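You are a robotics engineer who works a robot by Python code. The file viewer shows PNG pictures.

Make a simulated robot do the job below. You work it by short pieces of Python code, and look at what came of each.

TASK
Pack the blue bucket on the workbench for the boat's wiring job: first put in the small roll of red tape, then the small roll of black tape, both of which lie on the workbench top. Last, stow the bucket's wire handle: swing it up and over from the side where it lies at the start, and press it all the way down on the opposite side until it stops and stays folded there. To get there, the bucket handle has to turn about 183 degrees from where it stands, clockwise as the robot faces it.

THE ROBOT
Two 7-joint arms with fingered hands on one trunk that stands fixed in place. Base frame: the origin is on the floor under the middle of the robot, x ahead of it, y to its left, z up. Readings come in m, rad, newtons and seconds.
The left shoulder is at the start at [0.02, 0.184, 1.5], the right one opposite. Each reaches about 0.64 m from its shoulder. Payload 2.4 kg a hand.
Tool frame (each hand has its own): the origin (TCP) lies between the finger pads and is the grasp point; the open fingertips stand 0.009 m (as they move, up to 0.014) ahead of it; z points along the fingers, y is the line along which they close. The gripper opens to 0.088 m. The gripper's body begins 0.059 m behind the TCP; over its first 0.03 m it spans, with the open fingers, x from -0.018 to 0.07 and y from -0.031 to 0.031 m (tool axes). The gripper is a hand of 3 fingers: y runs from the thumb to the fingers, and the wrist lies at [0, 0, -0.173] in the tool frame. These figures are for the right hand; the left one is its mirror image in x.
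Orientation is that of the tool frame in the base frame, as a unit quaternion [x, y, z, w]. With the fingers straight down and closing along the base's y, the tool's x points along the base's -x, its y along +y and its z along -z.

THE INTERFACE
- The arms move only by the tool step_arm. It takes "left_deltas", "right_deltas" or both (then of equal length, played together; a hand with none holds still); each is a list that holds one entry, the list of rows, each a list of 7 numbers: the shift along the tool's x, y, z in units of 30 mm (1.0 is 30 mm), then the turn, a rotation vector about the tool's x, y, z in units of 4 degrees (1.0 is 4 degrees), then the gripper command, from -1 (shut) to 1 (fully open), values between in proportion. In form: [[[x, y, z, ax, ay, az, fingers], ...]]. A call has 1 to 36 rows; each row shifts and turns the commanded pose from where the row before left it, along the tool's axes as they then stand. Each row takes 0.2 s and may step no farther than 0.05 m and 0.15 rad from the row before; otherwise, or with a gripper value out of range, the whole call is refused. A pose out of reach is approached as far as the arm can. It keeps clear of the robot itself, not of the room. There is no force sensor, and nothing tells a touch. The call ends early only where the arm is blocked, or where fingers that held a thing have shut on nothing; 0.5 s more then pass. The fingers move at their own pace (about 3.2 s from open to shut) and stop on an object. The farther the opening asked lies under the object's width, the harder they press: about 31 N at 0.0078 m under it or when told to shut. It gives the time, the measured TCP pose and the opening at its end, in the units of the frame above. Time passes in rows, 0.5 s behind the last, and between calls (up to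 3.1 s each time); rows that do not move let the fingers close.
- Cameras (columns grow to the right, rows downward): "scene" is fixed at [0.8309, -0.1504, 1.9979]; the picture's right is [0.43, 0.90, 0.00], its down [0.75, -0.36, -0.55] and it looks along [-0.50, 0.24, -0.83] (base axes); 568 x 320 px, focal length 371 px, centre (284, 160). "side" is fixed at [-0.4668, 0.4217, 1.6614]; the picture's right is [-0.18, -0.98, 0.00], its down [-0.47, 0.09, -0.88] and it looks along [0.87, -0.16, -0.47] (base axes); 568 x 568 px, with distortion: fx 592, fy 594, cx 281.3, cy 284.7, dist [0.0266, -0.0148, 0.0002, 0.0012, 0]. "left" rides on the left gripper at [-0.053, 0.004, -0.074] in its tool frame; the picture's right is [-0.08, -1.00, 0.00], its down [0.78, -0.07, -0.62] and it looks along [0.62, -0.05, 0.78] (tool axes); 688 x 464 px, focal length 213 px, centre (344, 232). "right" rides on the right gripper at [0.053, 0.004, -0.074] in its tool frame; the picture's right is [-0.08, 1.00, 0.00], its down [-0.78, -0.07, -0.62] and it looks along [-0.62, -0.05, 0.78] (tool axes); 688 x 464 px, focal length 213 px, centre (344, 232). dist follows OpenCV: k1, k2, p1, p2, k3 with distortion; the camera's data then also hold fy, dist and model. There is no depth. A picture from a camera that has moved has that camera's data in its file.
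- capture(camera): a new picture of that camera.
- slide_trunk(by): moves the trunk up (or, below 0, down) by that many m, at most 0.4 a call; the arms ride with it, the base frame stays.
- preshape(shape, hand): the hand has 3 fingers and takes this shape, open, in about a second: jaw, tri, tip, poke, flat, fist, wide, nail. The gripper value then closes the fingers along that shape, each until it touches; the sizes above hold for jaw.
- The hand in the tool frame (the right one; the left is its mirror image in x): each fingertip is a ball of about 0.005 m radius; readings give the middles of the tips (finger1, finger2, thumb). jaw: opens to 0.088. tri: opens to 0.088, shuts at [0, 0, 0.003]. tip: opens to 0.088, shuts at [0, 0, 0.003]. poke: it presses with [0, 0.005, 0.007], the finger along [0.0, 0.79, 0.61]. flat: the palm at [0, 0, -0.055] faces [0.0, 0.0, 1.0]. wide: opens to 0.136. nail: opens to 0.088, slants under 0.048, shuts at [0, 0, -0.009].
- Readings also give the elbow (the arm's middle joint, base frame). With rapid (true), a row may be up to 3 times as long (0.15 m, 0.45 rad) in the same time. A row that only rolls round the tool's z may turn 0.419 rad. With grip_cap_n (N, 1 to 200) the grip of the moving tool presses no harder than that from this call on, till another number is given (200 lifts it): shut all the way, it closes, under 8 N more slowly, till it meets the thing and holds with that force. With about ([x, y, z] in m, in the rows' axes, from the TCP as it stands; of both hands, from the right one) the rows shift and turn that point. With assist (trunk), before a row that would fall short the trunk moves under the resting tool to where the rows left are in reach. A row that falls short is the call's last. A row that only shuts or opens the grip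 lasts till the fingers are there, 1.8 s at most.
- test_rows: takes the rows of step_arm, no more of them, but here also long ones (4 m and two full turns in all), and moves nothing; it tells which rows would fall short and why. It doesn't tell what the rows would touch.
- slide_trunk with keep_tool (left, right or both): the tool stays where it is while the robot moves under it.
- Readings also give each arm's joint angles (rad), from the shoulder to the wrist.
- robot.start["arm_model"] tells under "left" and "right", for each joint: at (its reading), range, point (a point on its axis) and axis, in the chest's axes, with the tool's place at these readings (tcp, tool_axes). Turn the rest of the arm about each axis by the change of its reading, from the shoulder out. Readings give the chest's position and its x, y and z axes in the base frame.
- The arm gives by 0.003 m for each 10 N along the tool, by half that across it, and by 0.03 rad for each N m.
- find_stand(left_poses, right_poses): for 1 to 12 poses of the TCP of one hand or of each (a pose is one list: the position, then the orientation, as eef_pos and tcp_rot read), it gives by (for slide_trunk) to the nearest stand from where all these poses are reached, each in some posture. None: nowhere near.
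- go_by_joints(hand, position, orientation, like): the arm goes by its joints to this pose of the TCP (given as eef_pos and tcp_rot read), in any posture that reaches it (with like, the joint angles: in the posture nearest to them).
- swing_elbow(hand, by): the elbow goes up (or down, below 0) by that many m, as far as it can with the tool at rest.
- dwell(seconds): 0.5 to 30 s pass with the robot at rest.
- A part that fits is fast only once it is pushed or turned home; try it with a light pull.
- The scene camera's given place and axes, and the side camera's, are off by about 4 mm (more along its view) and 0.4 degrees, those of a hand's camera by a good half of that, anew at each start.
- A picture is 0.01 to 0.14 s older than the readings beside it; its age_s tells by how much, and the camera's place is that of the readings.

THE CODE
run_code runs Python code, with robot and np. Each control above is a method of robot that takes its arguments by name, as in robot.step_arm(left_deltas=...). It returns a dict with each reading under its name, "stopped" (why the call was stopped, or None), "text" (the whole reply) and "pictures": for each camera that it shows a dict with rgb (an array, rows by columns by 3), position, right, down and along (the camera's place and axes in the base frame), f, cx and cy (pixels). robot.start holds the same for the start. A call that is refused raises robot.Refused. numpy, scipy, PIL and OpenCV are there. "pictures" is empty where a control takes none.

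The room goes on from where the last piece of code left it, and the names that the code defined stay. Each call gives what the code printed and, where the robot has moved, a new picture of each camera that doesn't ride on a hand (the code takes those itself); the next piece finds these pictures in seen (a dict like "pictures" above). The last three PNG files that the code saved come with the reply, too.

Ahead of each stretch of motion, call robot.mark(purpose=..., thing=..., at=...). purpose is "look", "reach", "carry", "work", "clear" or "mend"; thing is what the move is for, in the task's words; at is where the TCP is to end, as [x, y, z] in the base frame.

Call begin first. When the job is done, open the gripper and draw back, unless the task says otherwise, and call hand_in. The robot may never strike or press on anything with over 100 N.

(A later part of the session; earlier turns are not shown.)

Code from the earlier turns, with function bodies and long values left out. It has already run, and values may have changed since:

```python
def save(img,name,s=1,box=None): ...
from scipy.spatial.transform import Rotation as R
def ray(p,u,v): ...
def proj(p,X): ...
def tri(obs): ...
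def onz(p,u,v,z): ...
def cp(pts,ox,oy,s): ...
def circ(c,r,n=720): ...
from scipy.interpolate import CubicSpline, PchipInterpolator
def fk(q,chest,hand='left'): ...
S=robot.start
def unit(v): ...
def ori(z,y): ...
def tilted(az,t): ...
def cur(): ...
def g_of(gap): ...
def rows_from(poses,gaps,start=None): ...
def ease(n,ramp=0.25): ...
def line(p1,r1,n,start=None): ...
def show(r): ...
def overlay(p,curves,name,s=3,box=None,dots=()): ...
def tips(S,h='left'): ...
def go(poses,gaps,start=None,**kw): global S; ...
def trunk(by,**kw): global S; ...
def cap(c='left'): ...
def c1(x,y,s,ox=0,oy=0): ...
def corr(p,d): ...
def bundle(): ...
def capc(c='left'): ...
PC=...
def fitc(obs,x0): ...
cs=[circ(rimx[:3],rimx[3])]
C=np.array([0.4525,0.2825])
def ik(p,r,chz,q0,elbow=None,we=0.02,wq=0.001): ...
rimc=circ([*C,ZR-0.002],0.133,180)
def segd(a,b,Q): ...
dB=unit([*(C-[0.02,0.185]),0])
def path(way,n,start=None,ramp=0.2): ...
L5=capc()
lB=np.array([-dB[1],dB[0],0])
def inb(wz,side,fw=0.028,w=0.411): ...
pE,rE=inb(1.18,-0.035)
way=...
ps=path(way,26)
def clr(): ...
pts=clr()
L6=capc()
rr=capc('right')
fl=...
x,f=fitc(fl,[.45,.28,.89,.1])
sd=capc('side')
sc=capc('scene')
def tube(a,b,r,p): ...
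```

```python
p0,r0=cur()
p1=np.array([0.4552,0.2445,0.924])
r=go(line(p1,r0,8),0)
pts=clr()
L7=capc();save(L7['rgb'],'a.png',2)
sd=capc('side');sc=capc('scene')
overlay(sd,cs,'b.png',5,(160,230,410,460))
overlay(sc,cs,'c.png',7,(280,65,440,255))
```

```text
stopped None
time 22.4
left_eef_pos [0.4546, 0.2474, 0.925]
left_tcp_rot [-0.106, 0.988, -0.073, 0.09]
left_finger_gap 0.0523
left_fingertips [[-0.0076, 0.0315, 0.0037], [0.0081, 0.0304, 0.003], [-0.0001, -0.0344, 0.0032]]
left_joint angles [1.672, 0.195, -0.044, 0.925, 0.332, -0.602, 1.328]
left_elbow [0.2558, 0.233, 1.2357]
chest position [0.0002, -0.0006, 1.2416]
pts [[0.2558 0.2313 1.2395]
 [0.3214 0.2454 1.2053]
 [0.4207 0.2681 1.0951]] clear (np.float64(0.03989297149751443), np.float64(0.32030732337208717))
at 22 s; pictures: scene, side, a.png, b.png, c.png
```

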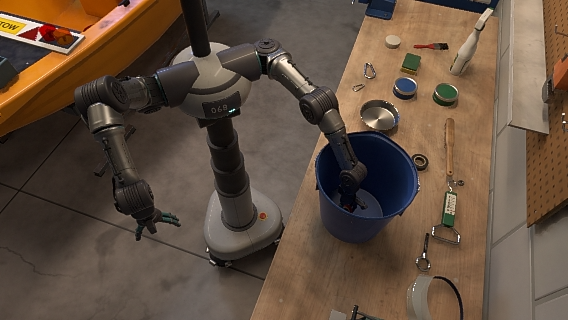

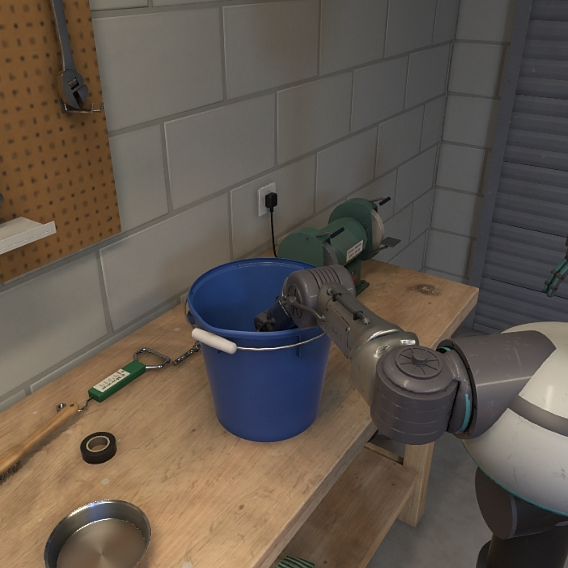

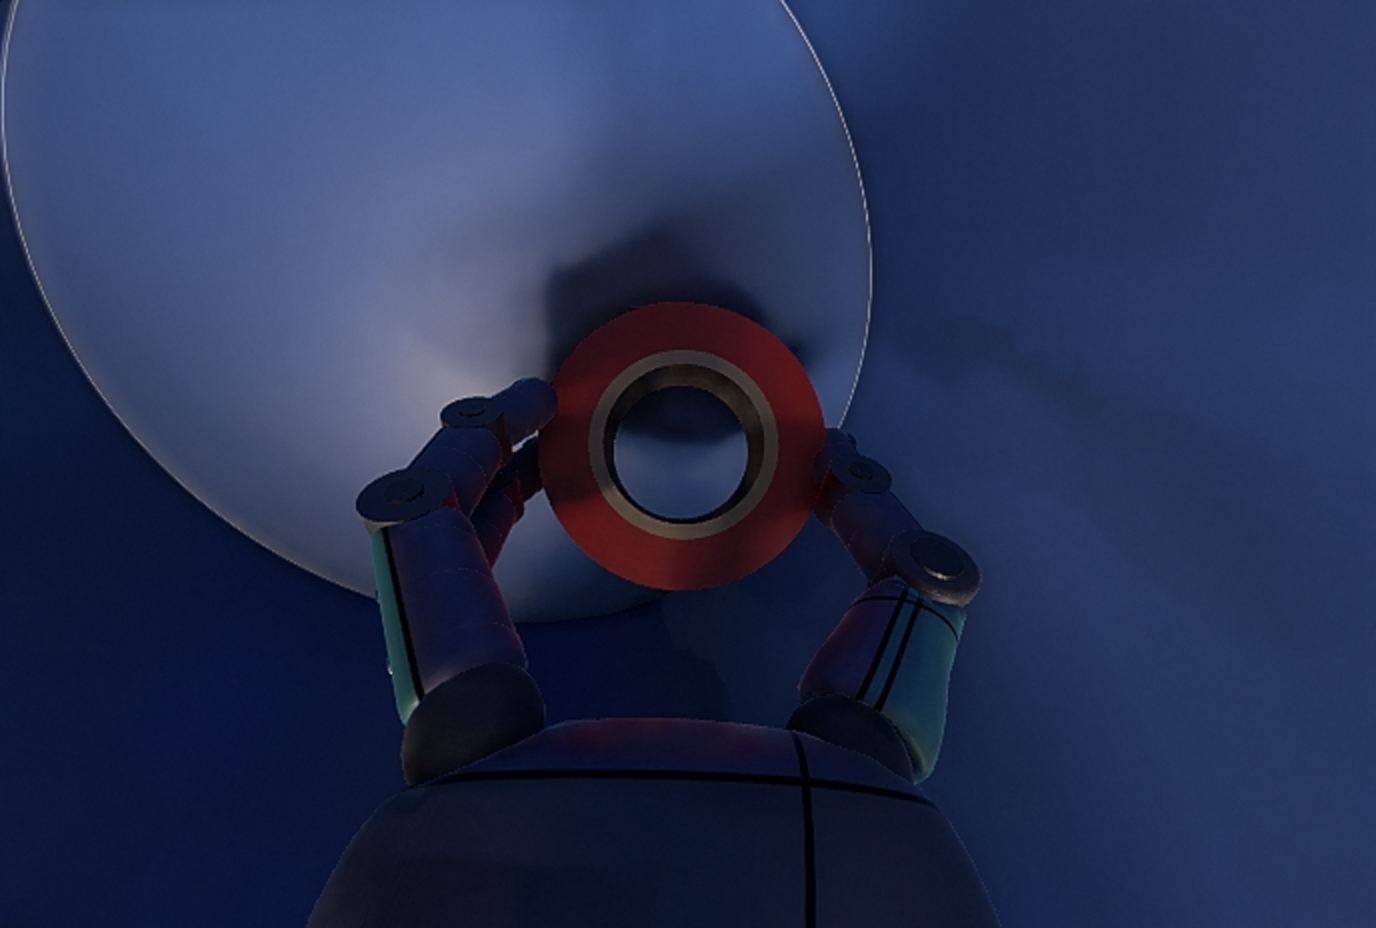

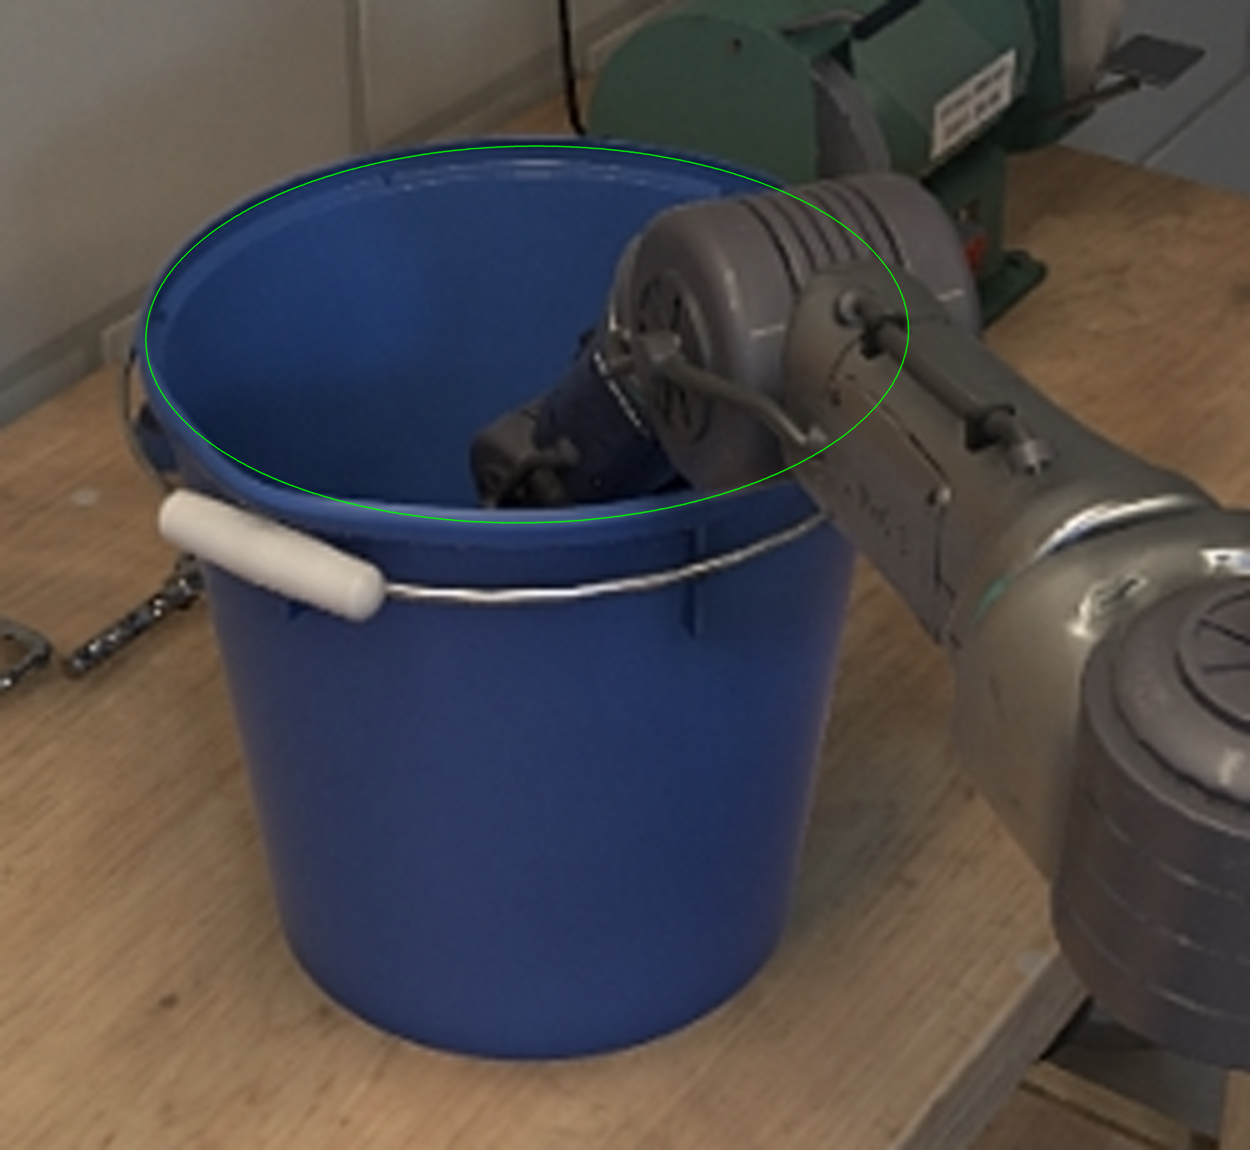

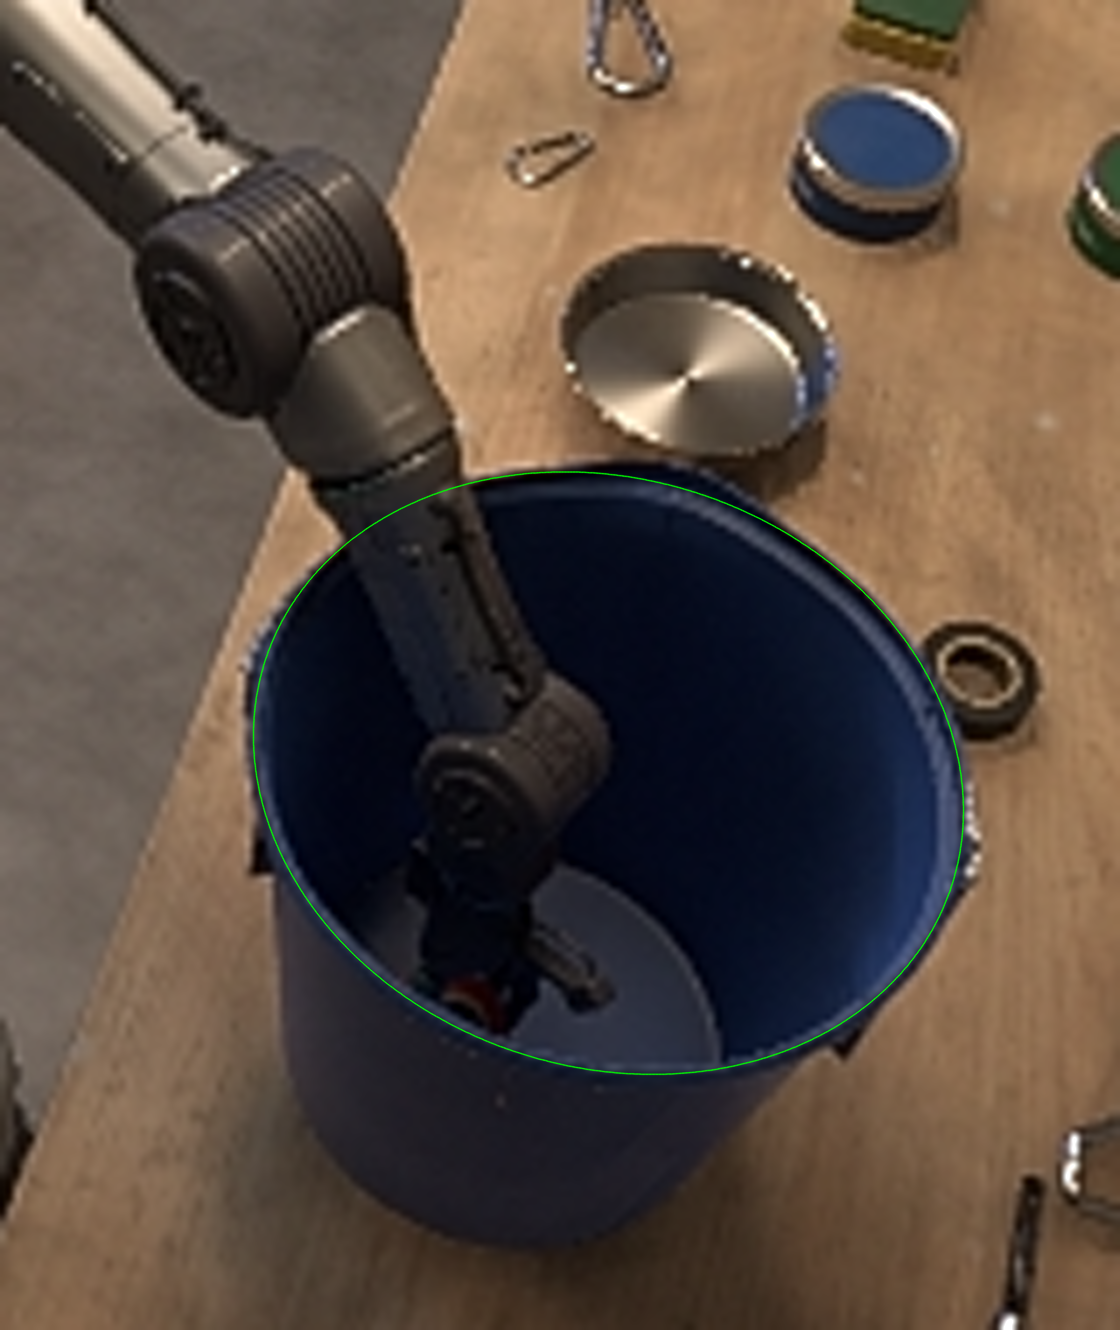

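```python
p0,r0=cur()
p1=p0+[0,0,-0.003]
robot.mark(purpose='clear',thing='small roll of red tape',at=[0.45,0.28,1.19])
r=go([(p1,r0),(p1,r0),(p1,r0)],[0,0.076,0.076])
L8=capc();save(L8['rgb'],'a.png',2)
```

```text
stopped None
time 24.3
left_eef_pos [0.4562, 0.2468, 0.9219]
left_tcp_rot [-0.106, 0.988, -0.073, 0.09]
left_finger_gap 0.0754
left_fingertips [[-0.0073, 0.043, 0.0038], [0.0084, 0.0425, 0.0042], [-0.0002, -0.0441, 0.0021]]
left_joint angles [1.662, 0.194, -0.044, 0.911, 0.332, -0.604, 1.328]
left_elbow [0.2555, 0.2312, 1.2328]
chest position [0.0002, -0.0006, 1.2415]
at 24 s; pictures: scene, side, a.png
```

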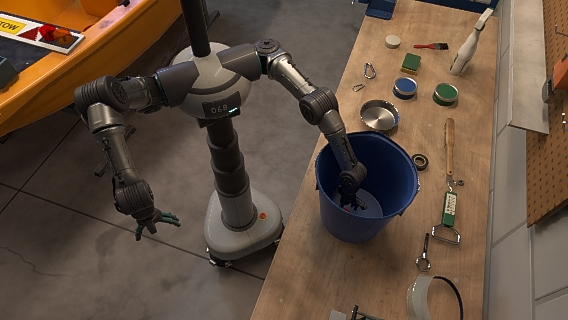

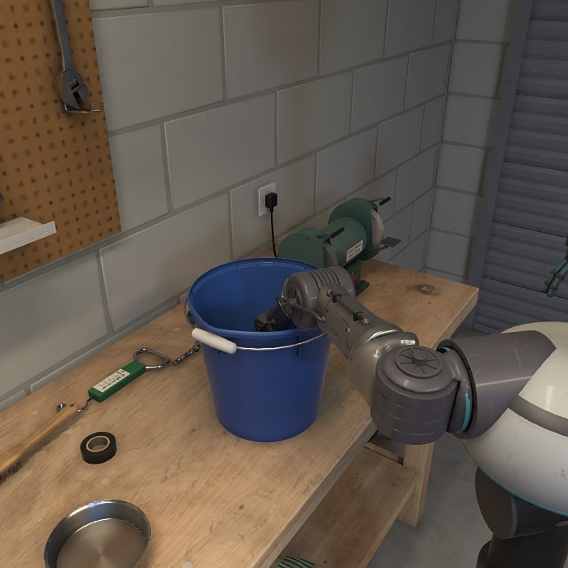

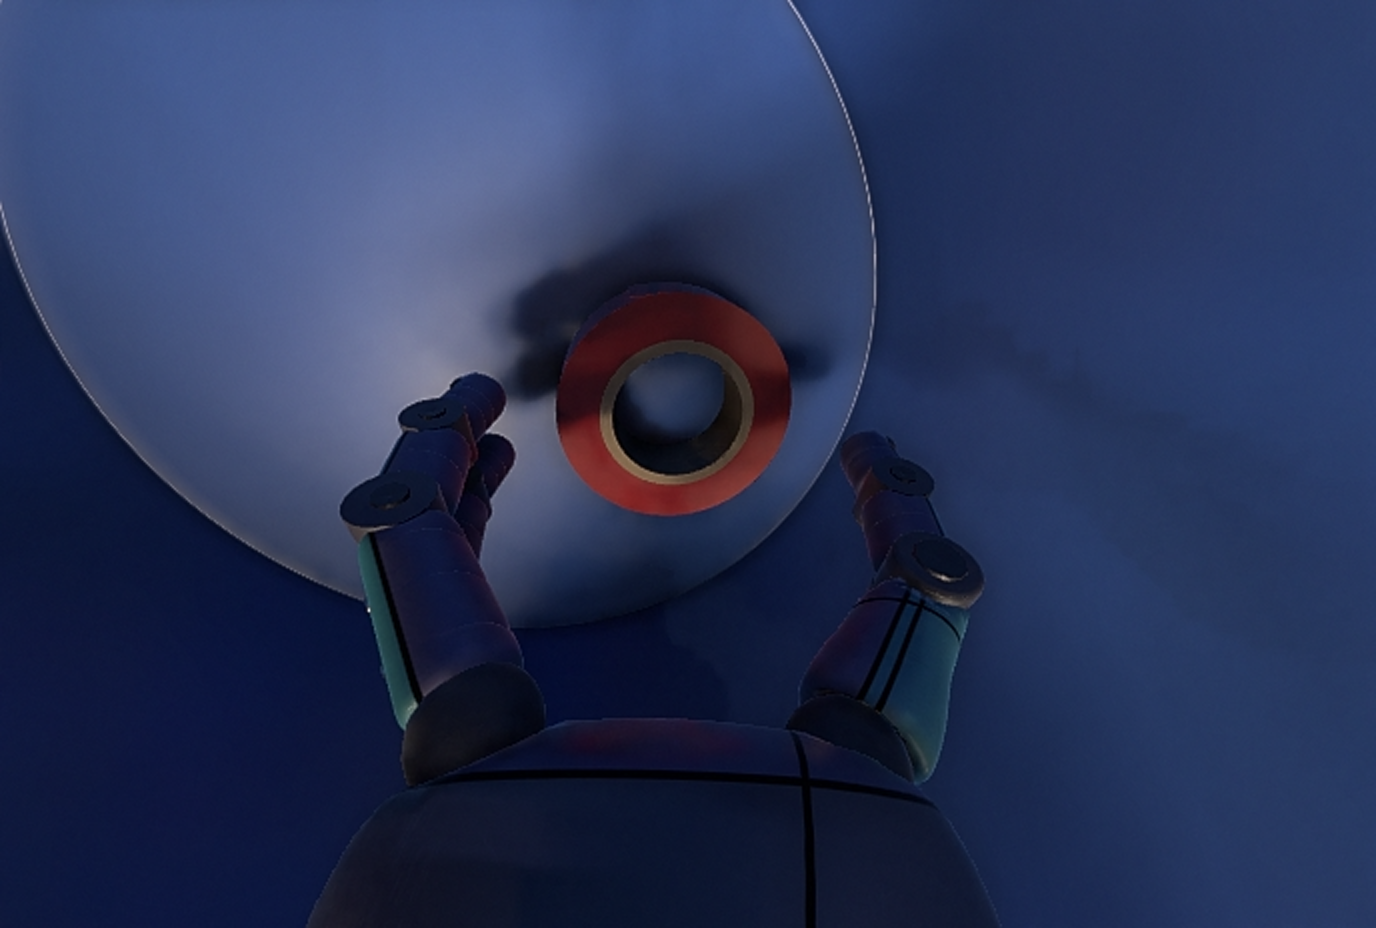

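```python
p0,r0=cur()
way=[(p0+[-0.002,0.008,0.12],r0),([0.452,0.30,1.17],tilted(15,12)),([0.435,0.40,1.20],tilted(27,20))]
ps=path(way,15)
print(robot.test_rows(left_deltas=[rows_from(ps,0.076)])['text'])
robot.mark(purpose='clear',thing='small roll of red tape',at=[0.435,0.40,1.20])
r=go(ps,0.076)
L9=capc();save(L9['rgb'],'a.png',2.5)
```

```text
every row is in reach
left fingertips at the last pose, as now bent (base frame): [[0.421, 0.443, 1.198], [0.408, 0.436, 1.192], [0.454, 0.362, 1.196]]
stopped None
time 27.7
left_eef_pos [0.433, 0.4001, 1.1971]
left_tcp_rot [-0.227, 0.958, 0.042, 0.169]
left_finger_gap 0.0754
left_fingertips [[-0.0073, 0.043, 0.0038], [0.0084, 0.0425, 0.0042], [-0.0002, -0.0441, 0.0021]]
left_joint angles [2.391, 0.271, -0.475, 1.047, 0.178, -0.967, 1.463]
left_elbow [0.1909, 0.2609, 1.3911]
chest position [0.0002, -0.0005, 1.2415]
at 28 s; pictures: scene, side, a.png
```

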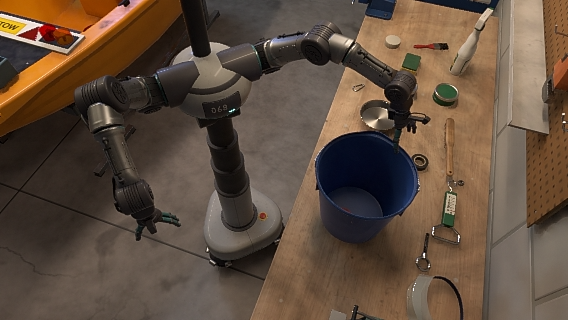

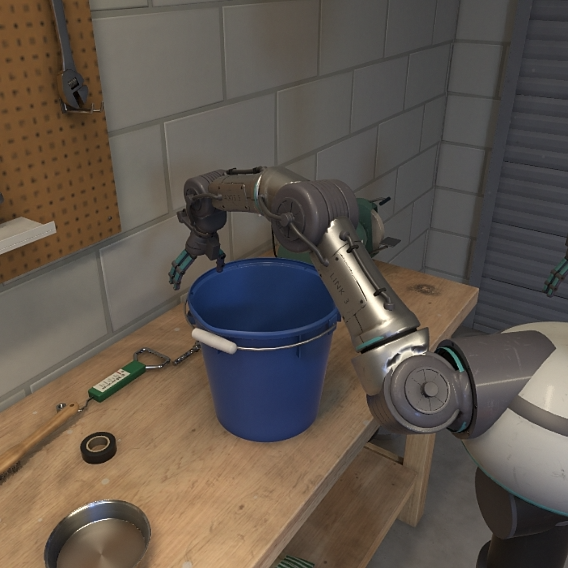

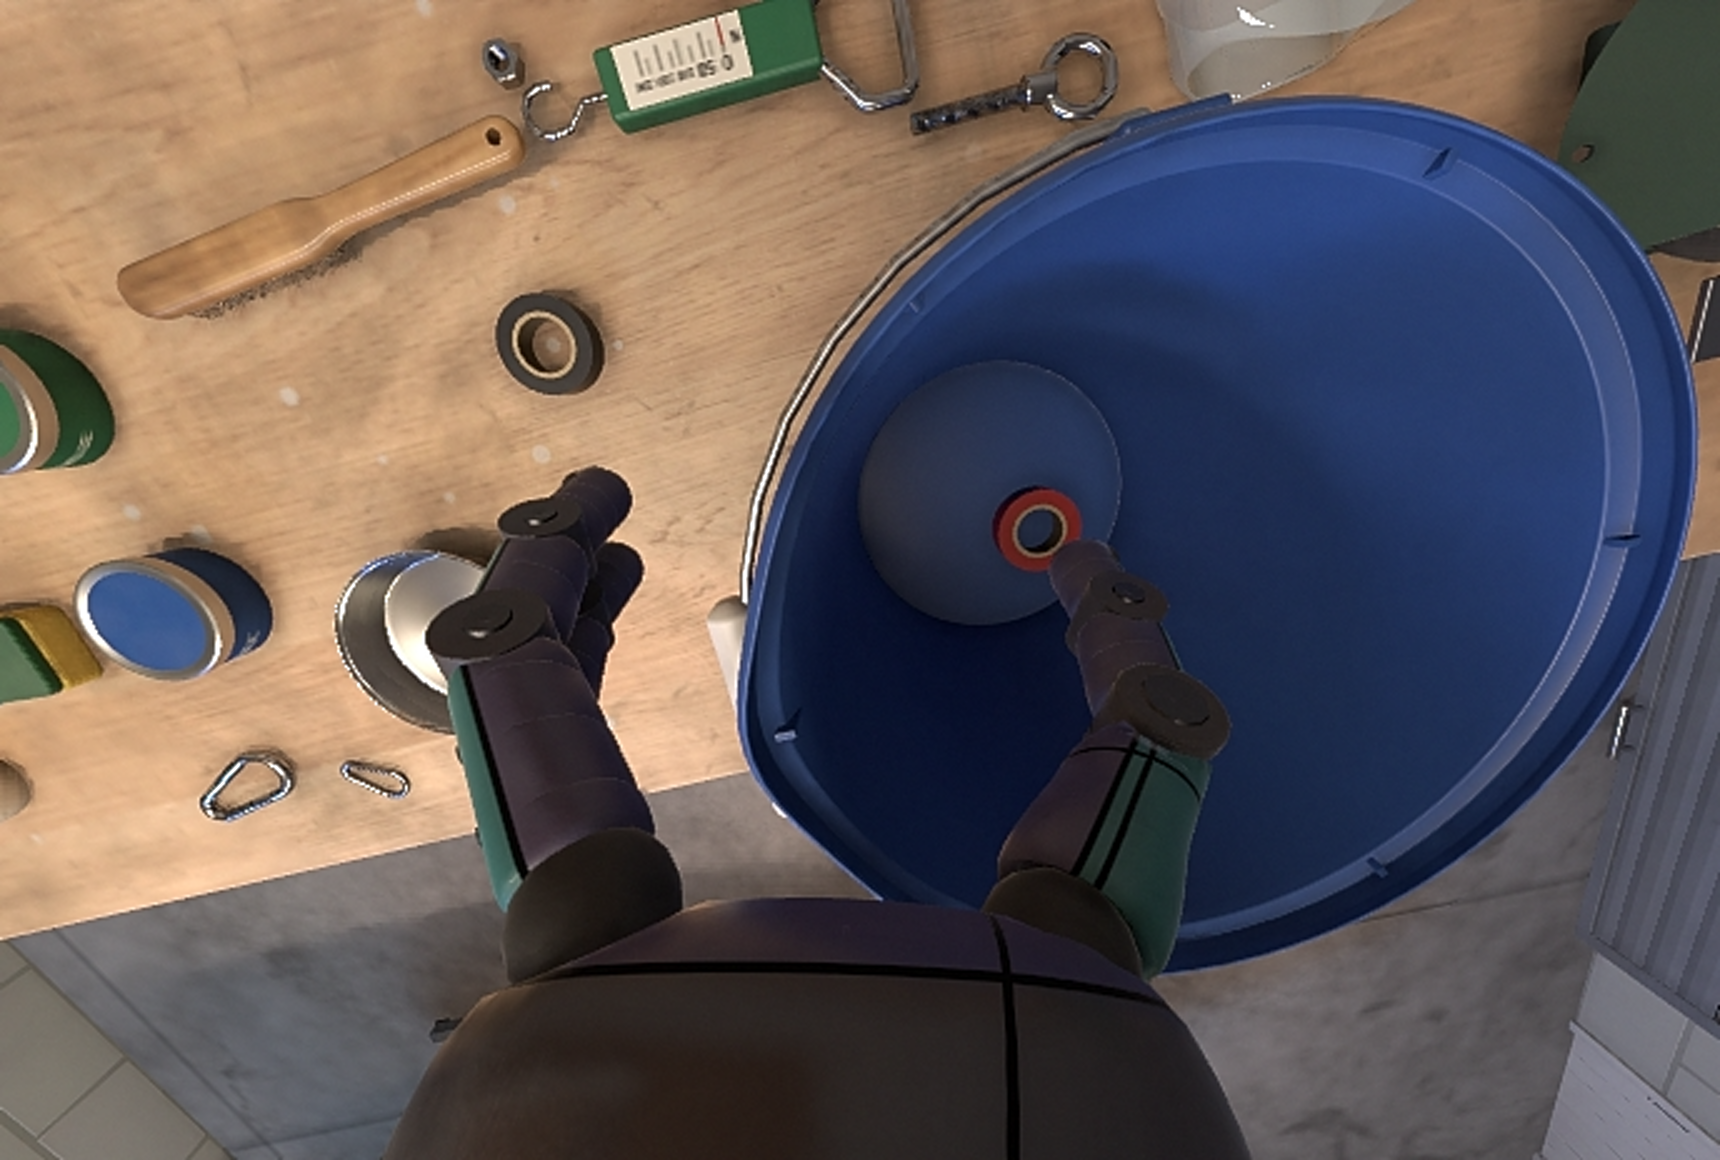

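```python
print('black',onz(L9,*c1(545,344,2.5),0.9),'red in bucket',onz(L9,*c1(1040,529,2.5),0.907))
azK=48.6;rK=tilted(azK,40);dK=np.array([np.cos(np.radians(azK)),np.sin(np.radians(azK)),0])
pK=np.array([0.387,0.6013,0.8952])-0.002*dK
way=[([0.405,0.53,1.18],tilted(42,32)),([*pK[:2],1.095],rK)]
ps=path(way,11)
print(robot.test_rows(left_deltas=[rows_from(ps,0.078)])['text'])
robot.mark(purpose='reach',thing='small roll of black tape',at=list(map(float,pK)))
r=go(ps,0.08)
pts=clr();print(np.linalg.norm(pts[:,:2]-C,axis=1))
L10=capc()
if r['stopped'] is None and np.linalg.norm(pts[:,:2]-C,axis=1).min()>0.22:
    r=trunk(-0.14)
L11=capc();save(L10['rgb'],'a.png',2)
overlay(L11,[circ([0.387,0.6013,0.9],0.031)],'b.png',2)
```

```text
black [0.3858 0.6015 0.9   ] red in bucket [0.4575 0.2454 0.907 ]
every row is in reach
left fingertips at the last pose, as now bent (base frame): [[0.358, 0.634, 1.098], [0.35, 0.625, 1.087], [0.419, 0.572, 1.094]]
stopped None
time 30.4
left_eef_pos [0.3843, 0.5986, 1.0961]
left_tcp_rot [-0.389, 0.856, 0.138, 0.313]
left_finger_gap 0.0784
left_fingertips [[-0.0084, 0.045, 0.0038], [0.0084, 0.0461, 0.0029], [0.0005, -0.0462, 0.0019]]
left_joint angles [2.089, 0.728, -0.497, 0.85, 0.251, -0.412, 1.428]
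left_elbow [0.1786, 0.353, 1.3035]
chest position [0.0001, -0.0004, 1.2416]
pts [[0.179  0.3525 1.3062]
 [0.2278 0.4094 1.2977]
 [0.31   0.5155 1.2306]] clear (np.float64(0.16509327166715157), np.float64(0.9487943018992439))
[0.4613 0.4439 0.3895 0.2823 0.2581 0.2731 0.2853]
stopped None
time 32.6
left_eef_pos [0.3852, 0.5984, 0.9571]
left_tcp_rot [-0.389, 0.855, 0.139, 0.313]
left_finger_gap 0.0784
left_fingertips [[-0.0084, 0.045, 0.0038], [0.0084, 0.0461, 0.0029], [0.0005, -0.0462, 0.0019]]
left_joint angles [2.098, 0.731, -0.489, 0.855, 0.22, -0.41, 1.445]
left_elbow [0.1773, 0.3523, 1.1701]
chest position [0.0001, 0.0002, 1.1]
at 33 s; pictures: scene, side, a.png, b.png
```

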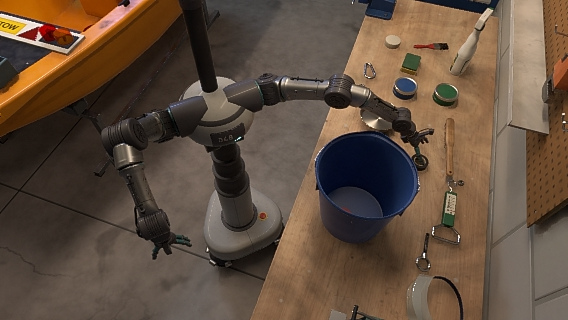

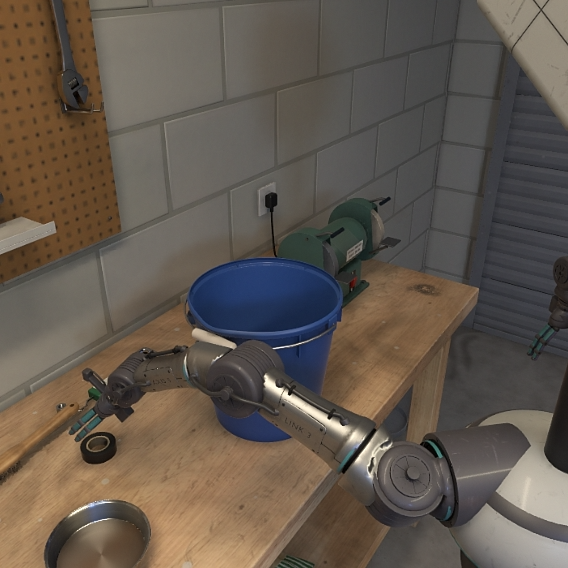

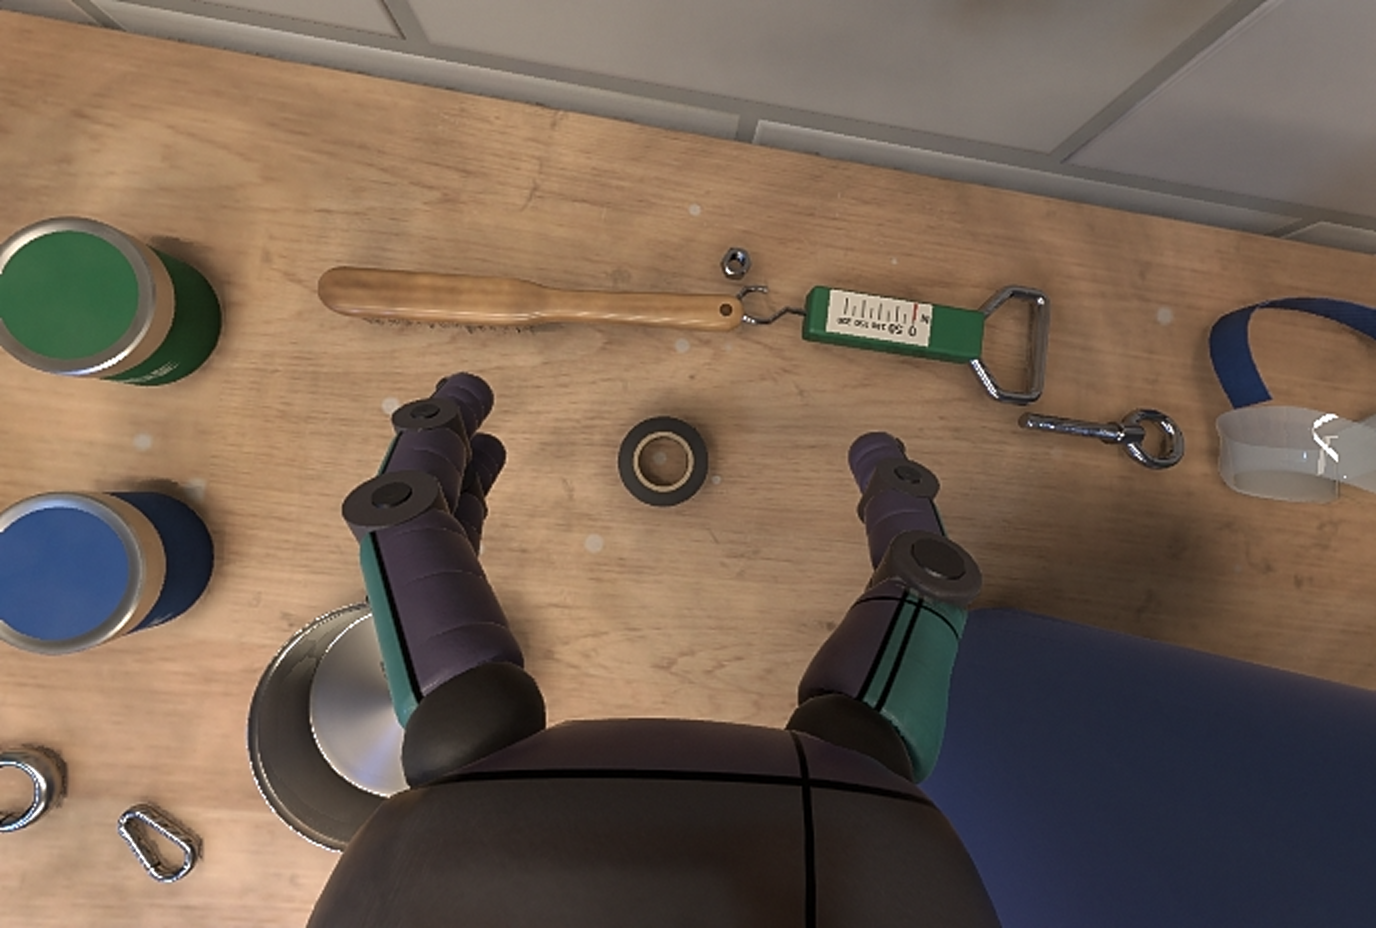

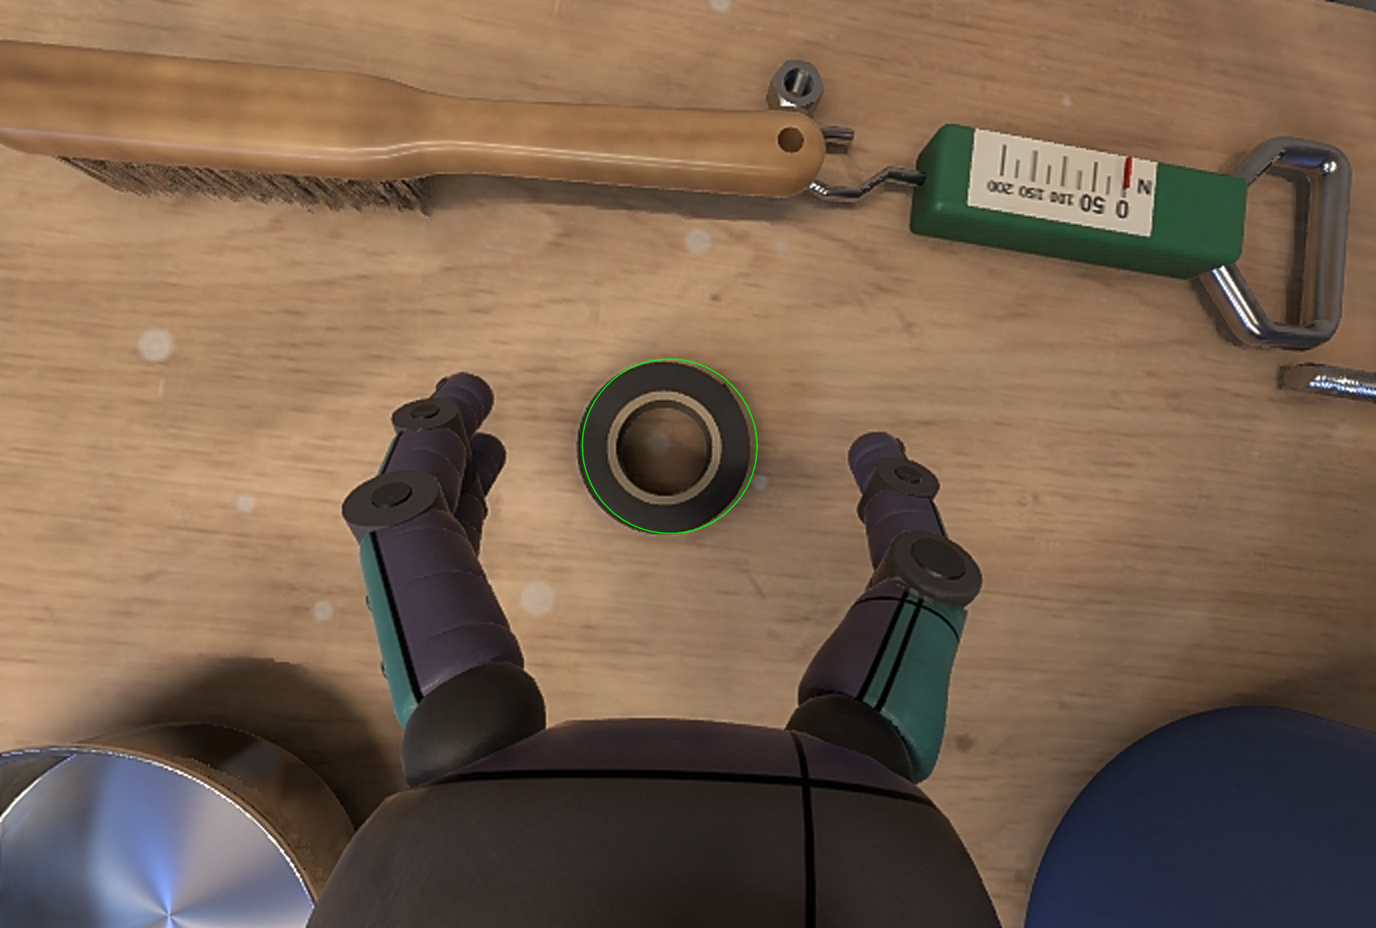

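```python
K=onz(L11,*c1(664.5,448,2),0.9);print(K)
pK=np.array([K[0],K[1],0.8952])-0.002*dK
ps=line(pK,rK,7);ps+= [ps[-1]]*2
r=go(ps,[0.08]*8+[0.0],grip_cap_n=14)
print(tips(S))
L12=capc();overlay(L12,[circ([K[0],K[1],0.9],0.031)],'a.png',4,(180,120,500,330),dots=list(tips(S)))
sd=capc('side');overlay(sd,[],'b.png',8,(40,380,190,490),dots=list(tips(S)))
```

```text
[0.3848 0.6018 0.9   ]
stopped None
time 36.2
left_eef_pos [0.383, 0.601, 0.8949]
left_tcp_rot [-0.387, 0.857, 0.141, 0.31]
left_finger_gap 0.0531
left_fingertips [[-0.0078, 0.0315, 0.0029], [0.008, 0.0311, 0.0038], [0.0, -0.0331, 0.0031]]
left_joint angles [1.845, 0.789, -0.326, 0.749, 0.264, -0.328, 1.417]
left_elbow [0.1804, 0.3595, 1.1187]
chest position [0.0001, 0.0002, 1.1]
[[0.3645 0.6277 0.8977]
 [0.3572 0.6188 0.8869]
 [0.4092 0.5806 0.8925]]
at 36 s; pictures: scene, side, a.png, b.png
```

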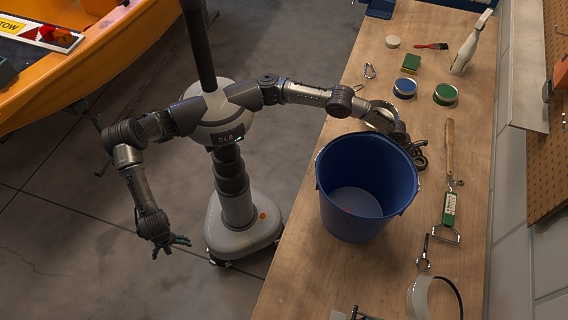

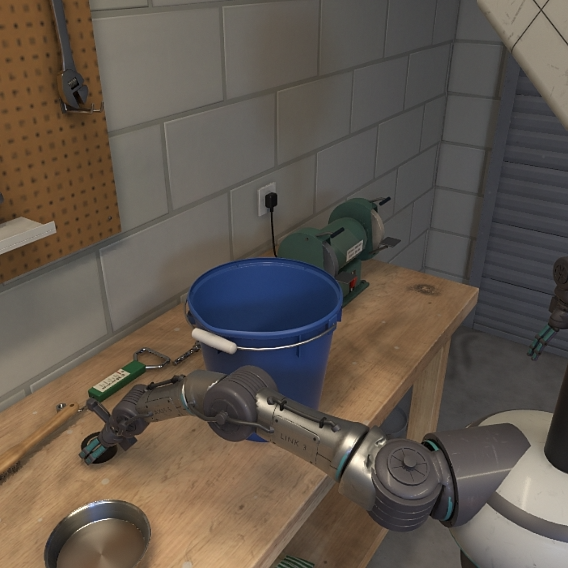

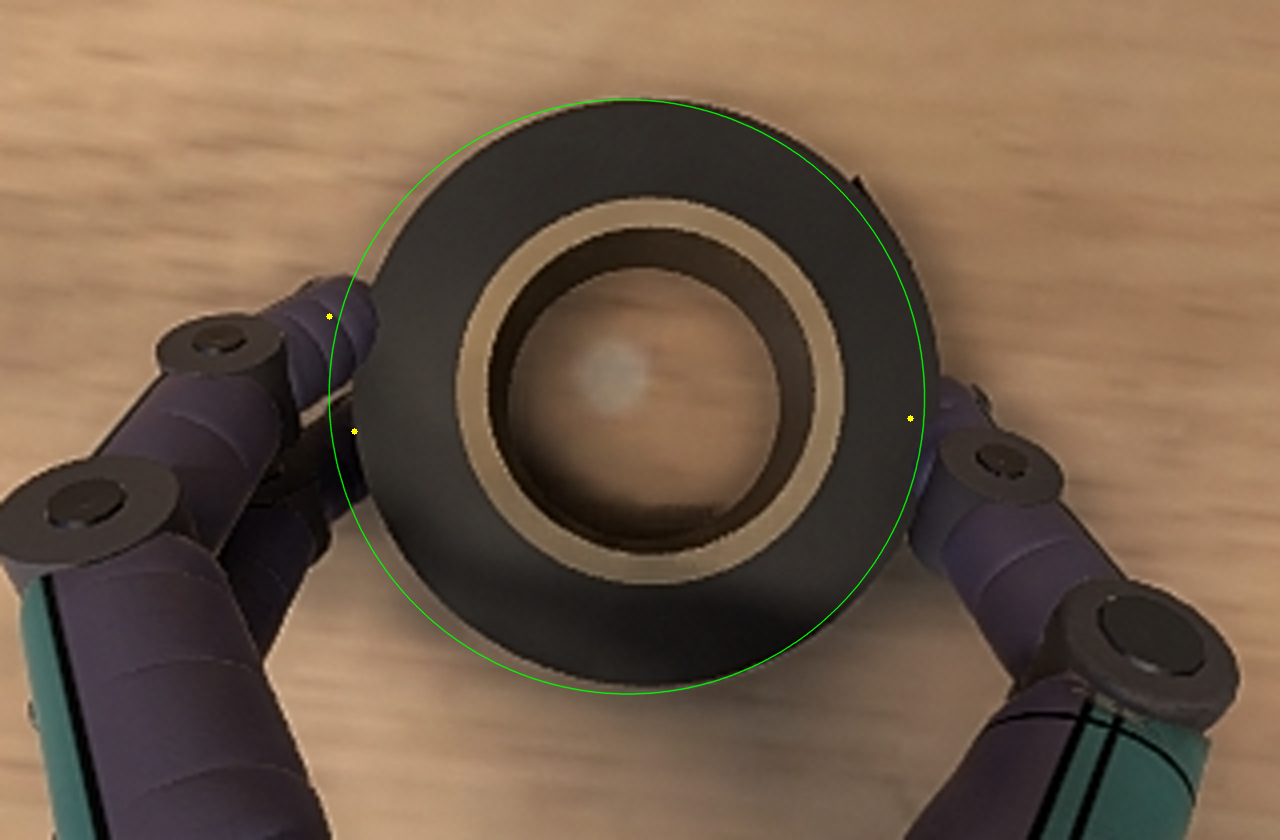

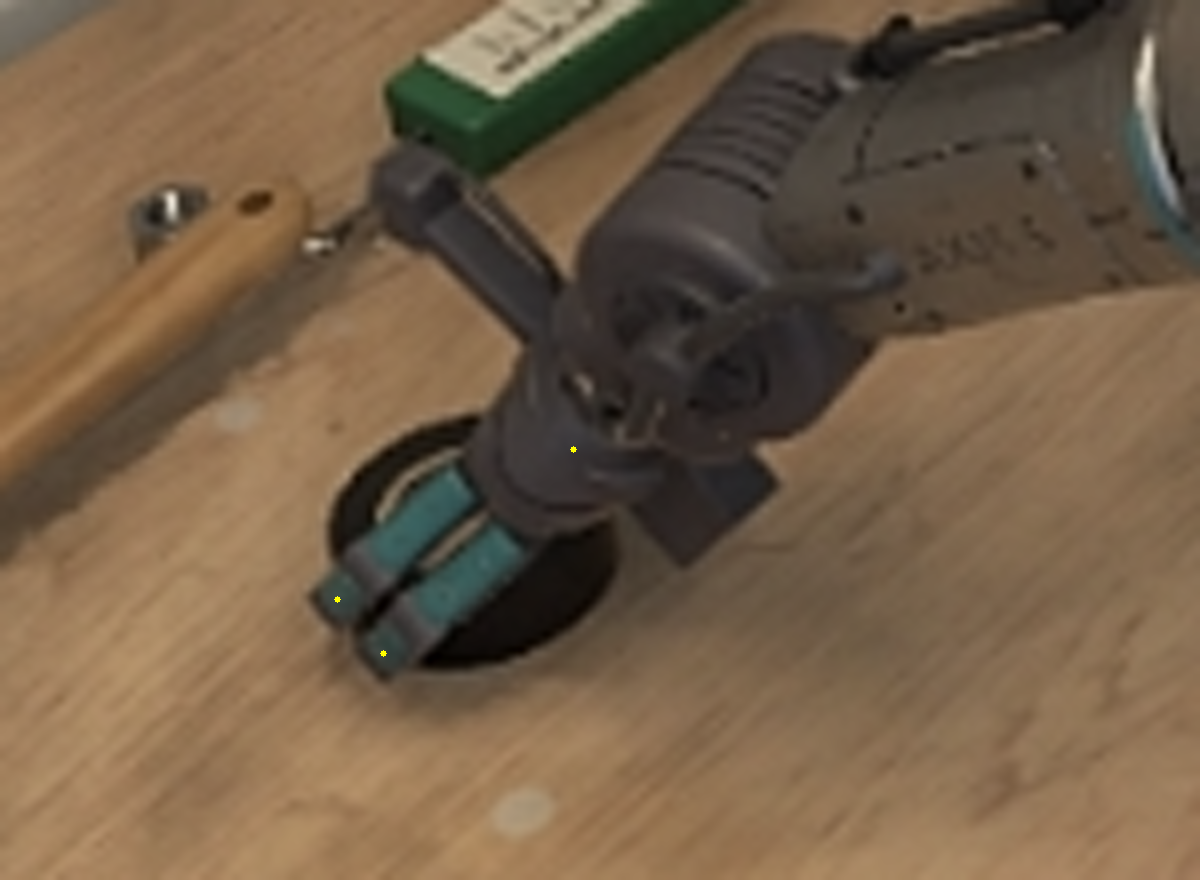

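```python
pF,rF=inb(1.092,0.041,fw=0.024)
robot.mark(purpose='carry',thing='small roll of black tape',at=list(map(float,pF)))
r=trunk(0.14)
pE=pF+[0,0,0.03]
way=[([0.380,0.583,1.16],tilted(47.5,37)),([0.405,0.49,1.22],tilted(38,26)),([0.435,0.355,1.20],tilted(21,14)),(pF+[0.002,-0.005,0.19],rF),(pE,rF)]
ps=path(way,28)
print([ (round(np.linalg.norm(p[:2]-C),3),round(p[2],3)) for p,_ in ps])
t=robot.test_rows(left_deltas=[rows_from(ps,0)])['text'];print(t)
if r['left_finger_gap']>0.045 and t.startswith('every'):
    r=go(ps,0);pts=clr()
L13=capc();save(L13['rgb'],'a.png',2)
```

```text
stopped None
time 38.5
left_eef_pos [0.3835, 0.6005, 1.0332]
left_tcp_rot [-0.387, 0.857, 0.141, 0.31]
left_finger_gap 0.0526
left_fingertips [[-0.0078, 0.0315, 0.0029], [0.008, 0.0311, 0.0038], [0.0, -0.0331, 0.0031]]
left_joint angles [1.848, 0.794, -0.311, 0.749, 0.225, -0.326, 1.438]
left_elbow [0.1781, 0.3602, 1.2616]
chest position [0.0009, -0.0005, 1.2396]
[(np.float64(0.325), np.float64(1.038)), (np.float64(0.325), np.float64(1.053)), (np.float64(0.324), np.float64(1.075)), (np.float64(0.322), np.float64(1.102)), (np.float64(0.317), np.float64(1.129)), (np.float64(0.312), np.float64(1.152)), (np.float64(0.303), np.float64(1.171)), (np.float64(0.286), np.float64(1.189)), (np.float64(0.263), np.float64(1.205)), (np.float64(0.237), np.float64(1.216)), (np.float64(0.213), np.float64(1.22)), (np.float64(0.188), np.float64(1.219)), (np.float64(0.162), np.float64(1.217)), (np.float64(0.135), np.float64(1.214)), (np.float64(0.109), np.float64(1.21)), (np.float64(0.088), np.float64(1.205)), (np.float64(0.072), np.float64(1.198)), (np.float64(0.058), np.float64(1.183)), (np.float64(0.046), np.float64(1.16)), (np.float64(0.038), np.float64(1.132)), (np.float64(0.036), np.float64(1.106)), (np.float64(0.037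), np.float64(1.079)), (np.float64(0.037), np.float64(1.051)), (np.float64(0.038), np.float64(1.021)), (np.float64(0.039), np.float64(0.994)), (np.float64(0.04), np.float64(0.973)), (np.float64(0.041), np.float64(0.959)), (np.float64(0.042), np.float64(0.954))]
every row is in reach
left fingertips at the last pose, as now bent (base frame): [[0.435, 0.354, 0.959], [0.42, 0.349, 0.955], [0.444, 0.289, 0.945]]
stopped None
time 44.4
left_eef_pos [0.4367, 0.3222, 0.9542]
left_tcp_rot [-0.118, 0.986, 0.102, 0.059]
left_finger_gap 0.0526
left_fingertips [[-0.0078, 0.0315, 0.0029], [0.008, 0.0311, 0.0038], [0.0, -0.0331, 0.0031]]
left_joint angles [1.749, 0.094, -0.335, 0.997, 0.188, -0.646, 1.529]
left_elbow [0.2582, 0.2151, 1.2584]
chest position [0.0009, -0.0007, 1.2397]
pts [[0.2585 0.2148 1.2577]
 [0.3238 0.2352 1.2261]
 [0.421  0.2841 1.1227]] clear (np.float64(0.05715138763277215), np.float64(0.4059846468003666))
at 44 s; pictures: scene, side, a.png
```

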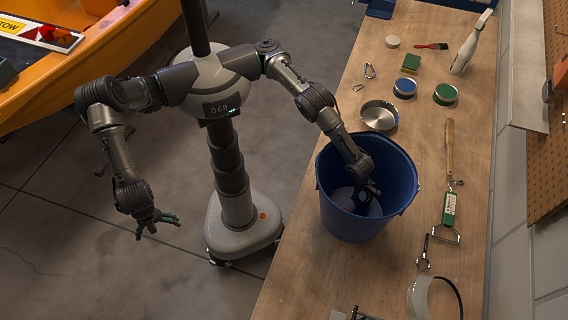

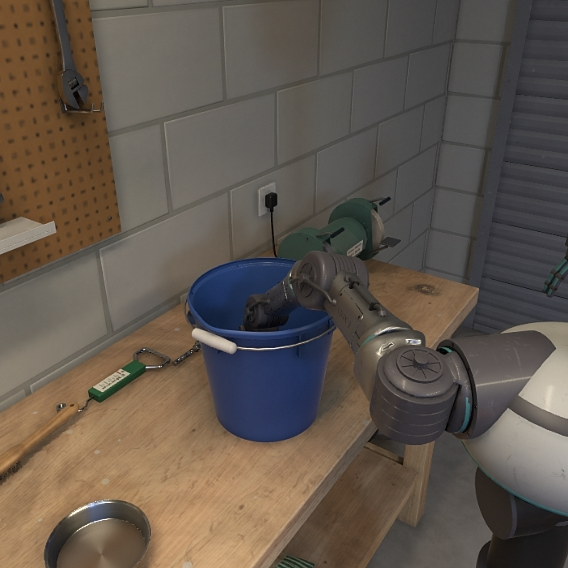

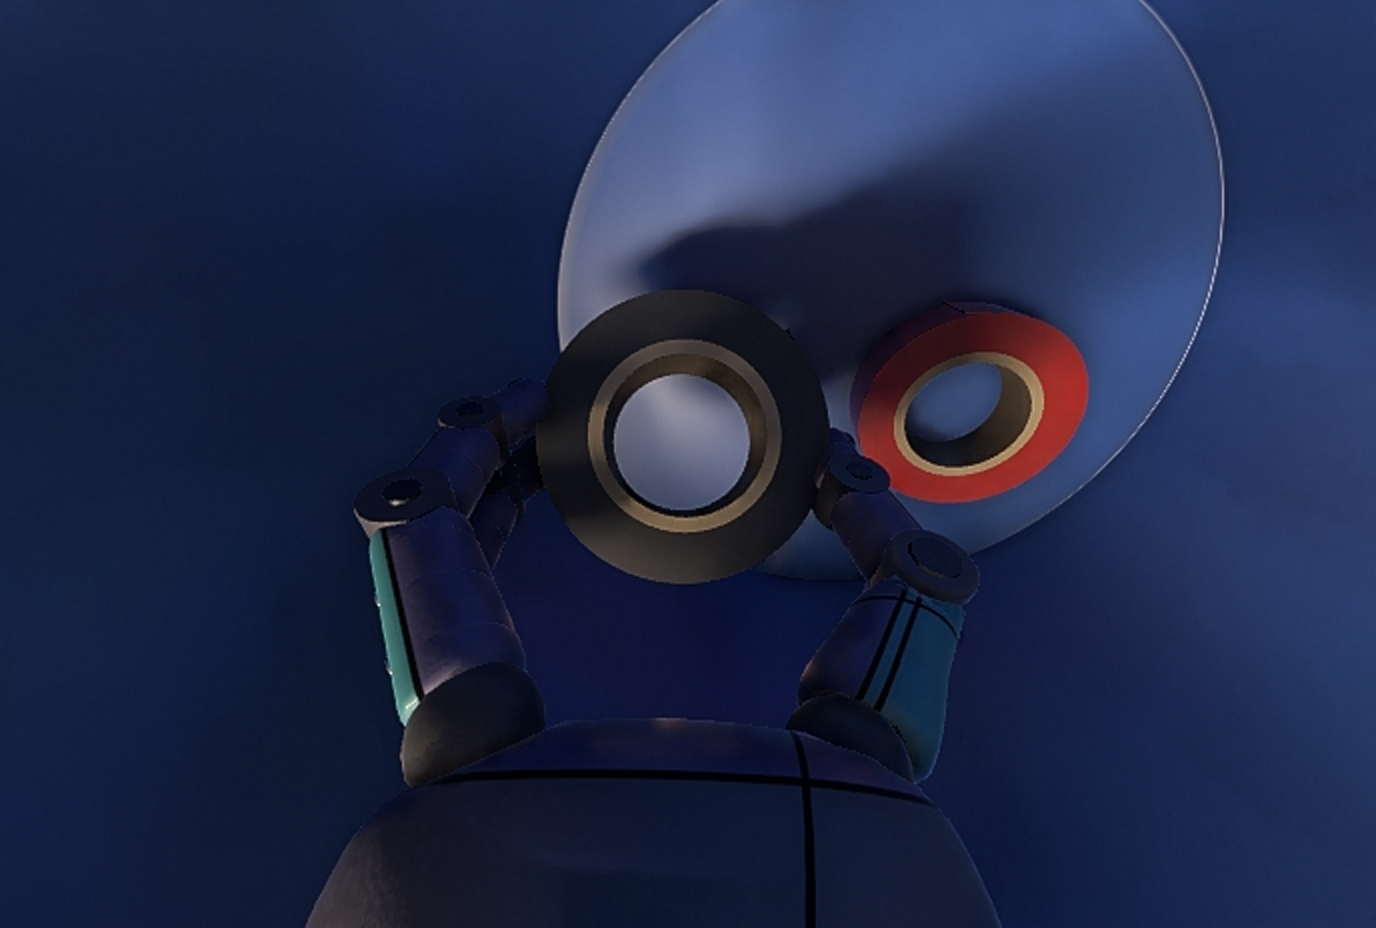

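```python
p0,r0=cur()
r=go(line(p0+[0,0,-0.032],r0,5),0);pts=clr()
robot.mark(purpose='clear',thing='small roll of black tape',at=[0.43,0.31,1.2])
r=go([cur()]*2,0.073)
L14=capc();save(L14['rgb'],'a.png',2)
sd=capc('side');overlay(sd,cs,'b.png',5,(160,230,410,460))
```

```text
stopped None
time 45.8
left_eef_pos [0.436, 0.3213, 0.9214]
left_tcp_rot [-0.118, 0.986, 0.102, 0.059]
left_finger_gap 0.0526
left_fingertips [[-0.0078, 0.0315, 0.0029], [0.008, 0.0311, 0.0038], [0.0, -0.0331, 0.0031]]
left_joint angles [1.627, 0.105, -0.326, 0.89, 0.199, -0.632, 1.55]
left_elbow [0.2602, 0.2179, 1.2309]
chest position [0.001, -0.0006, 1.2397]
pts [[0.2587 0.2172 1.2285]
 [0.3238 0.2363 1.1957]
 [0.42   0.2834 1.0905]] clear (np.float64(0.034870167808022816), np.float64(0.2644183859524003))
stopped None
time 47.4
left_eef_pos [0.436, 0.3212, 0.9217]
left_tcp_rot [-0.117, 0.986, 0.101, 0.059]
left_finger_gap 0.0727
left_fingertips [[-0.0081, 0.0412, 0.0038], [0.0081, 0.0408, 0.0035], [-0.0001, -0.043, 0.0023]]
left_joint angles [1.628, 0.105, -0.326, 0.892, 0.199, -0.63, 1.548]
left_elbow [0.2583, 0.2173, 1.2297]
chest position [0.0009, -0.0007, 1.2397]
at 47 s; pictures: scene, side, a.png, b.png
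```

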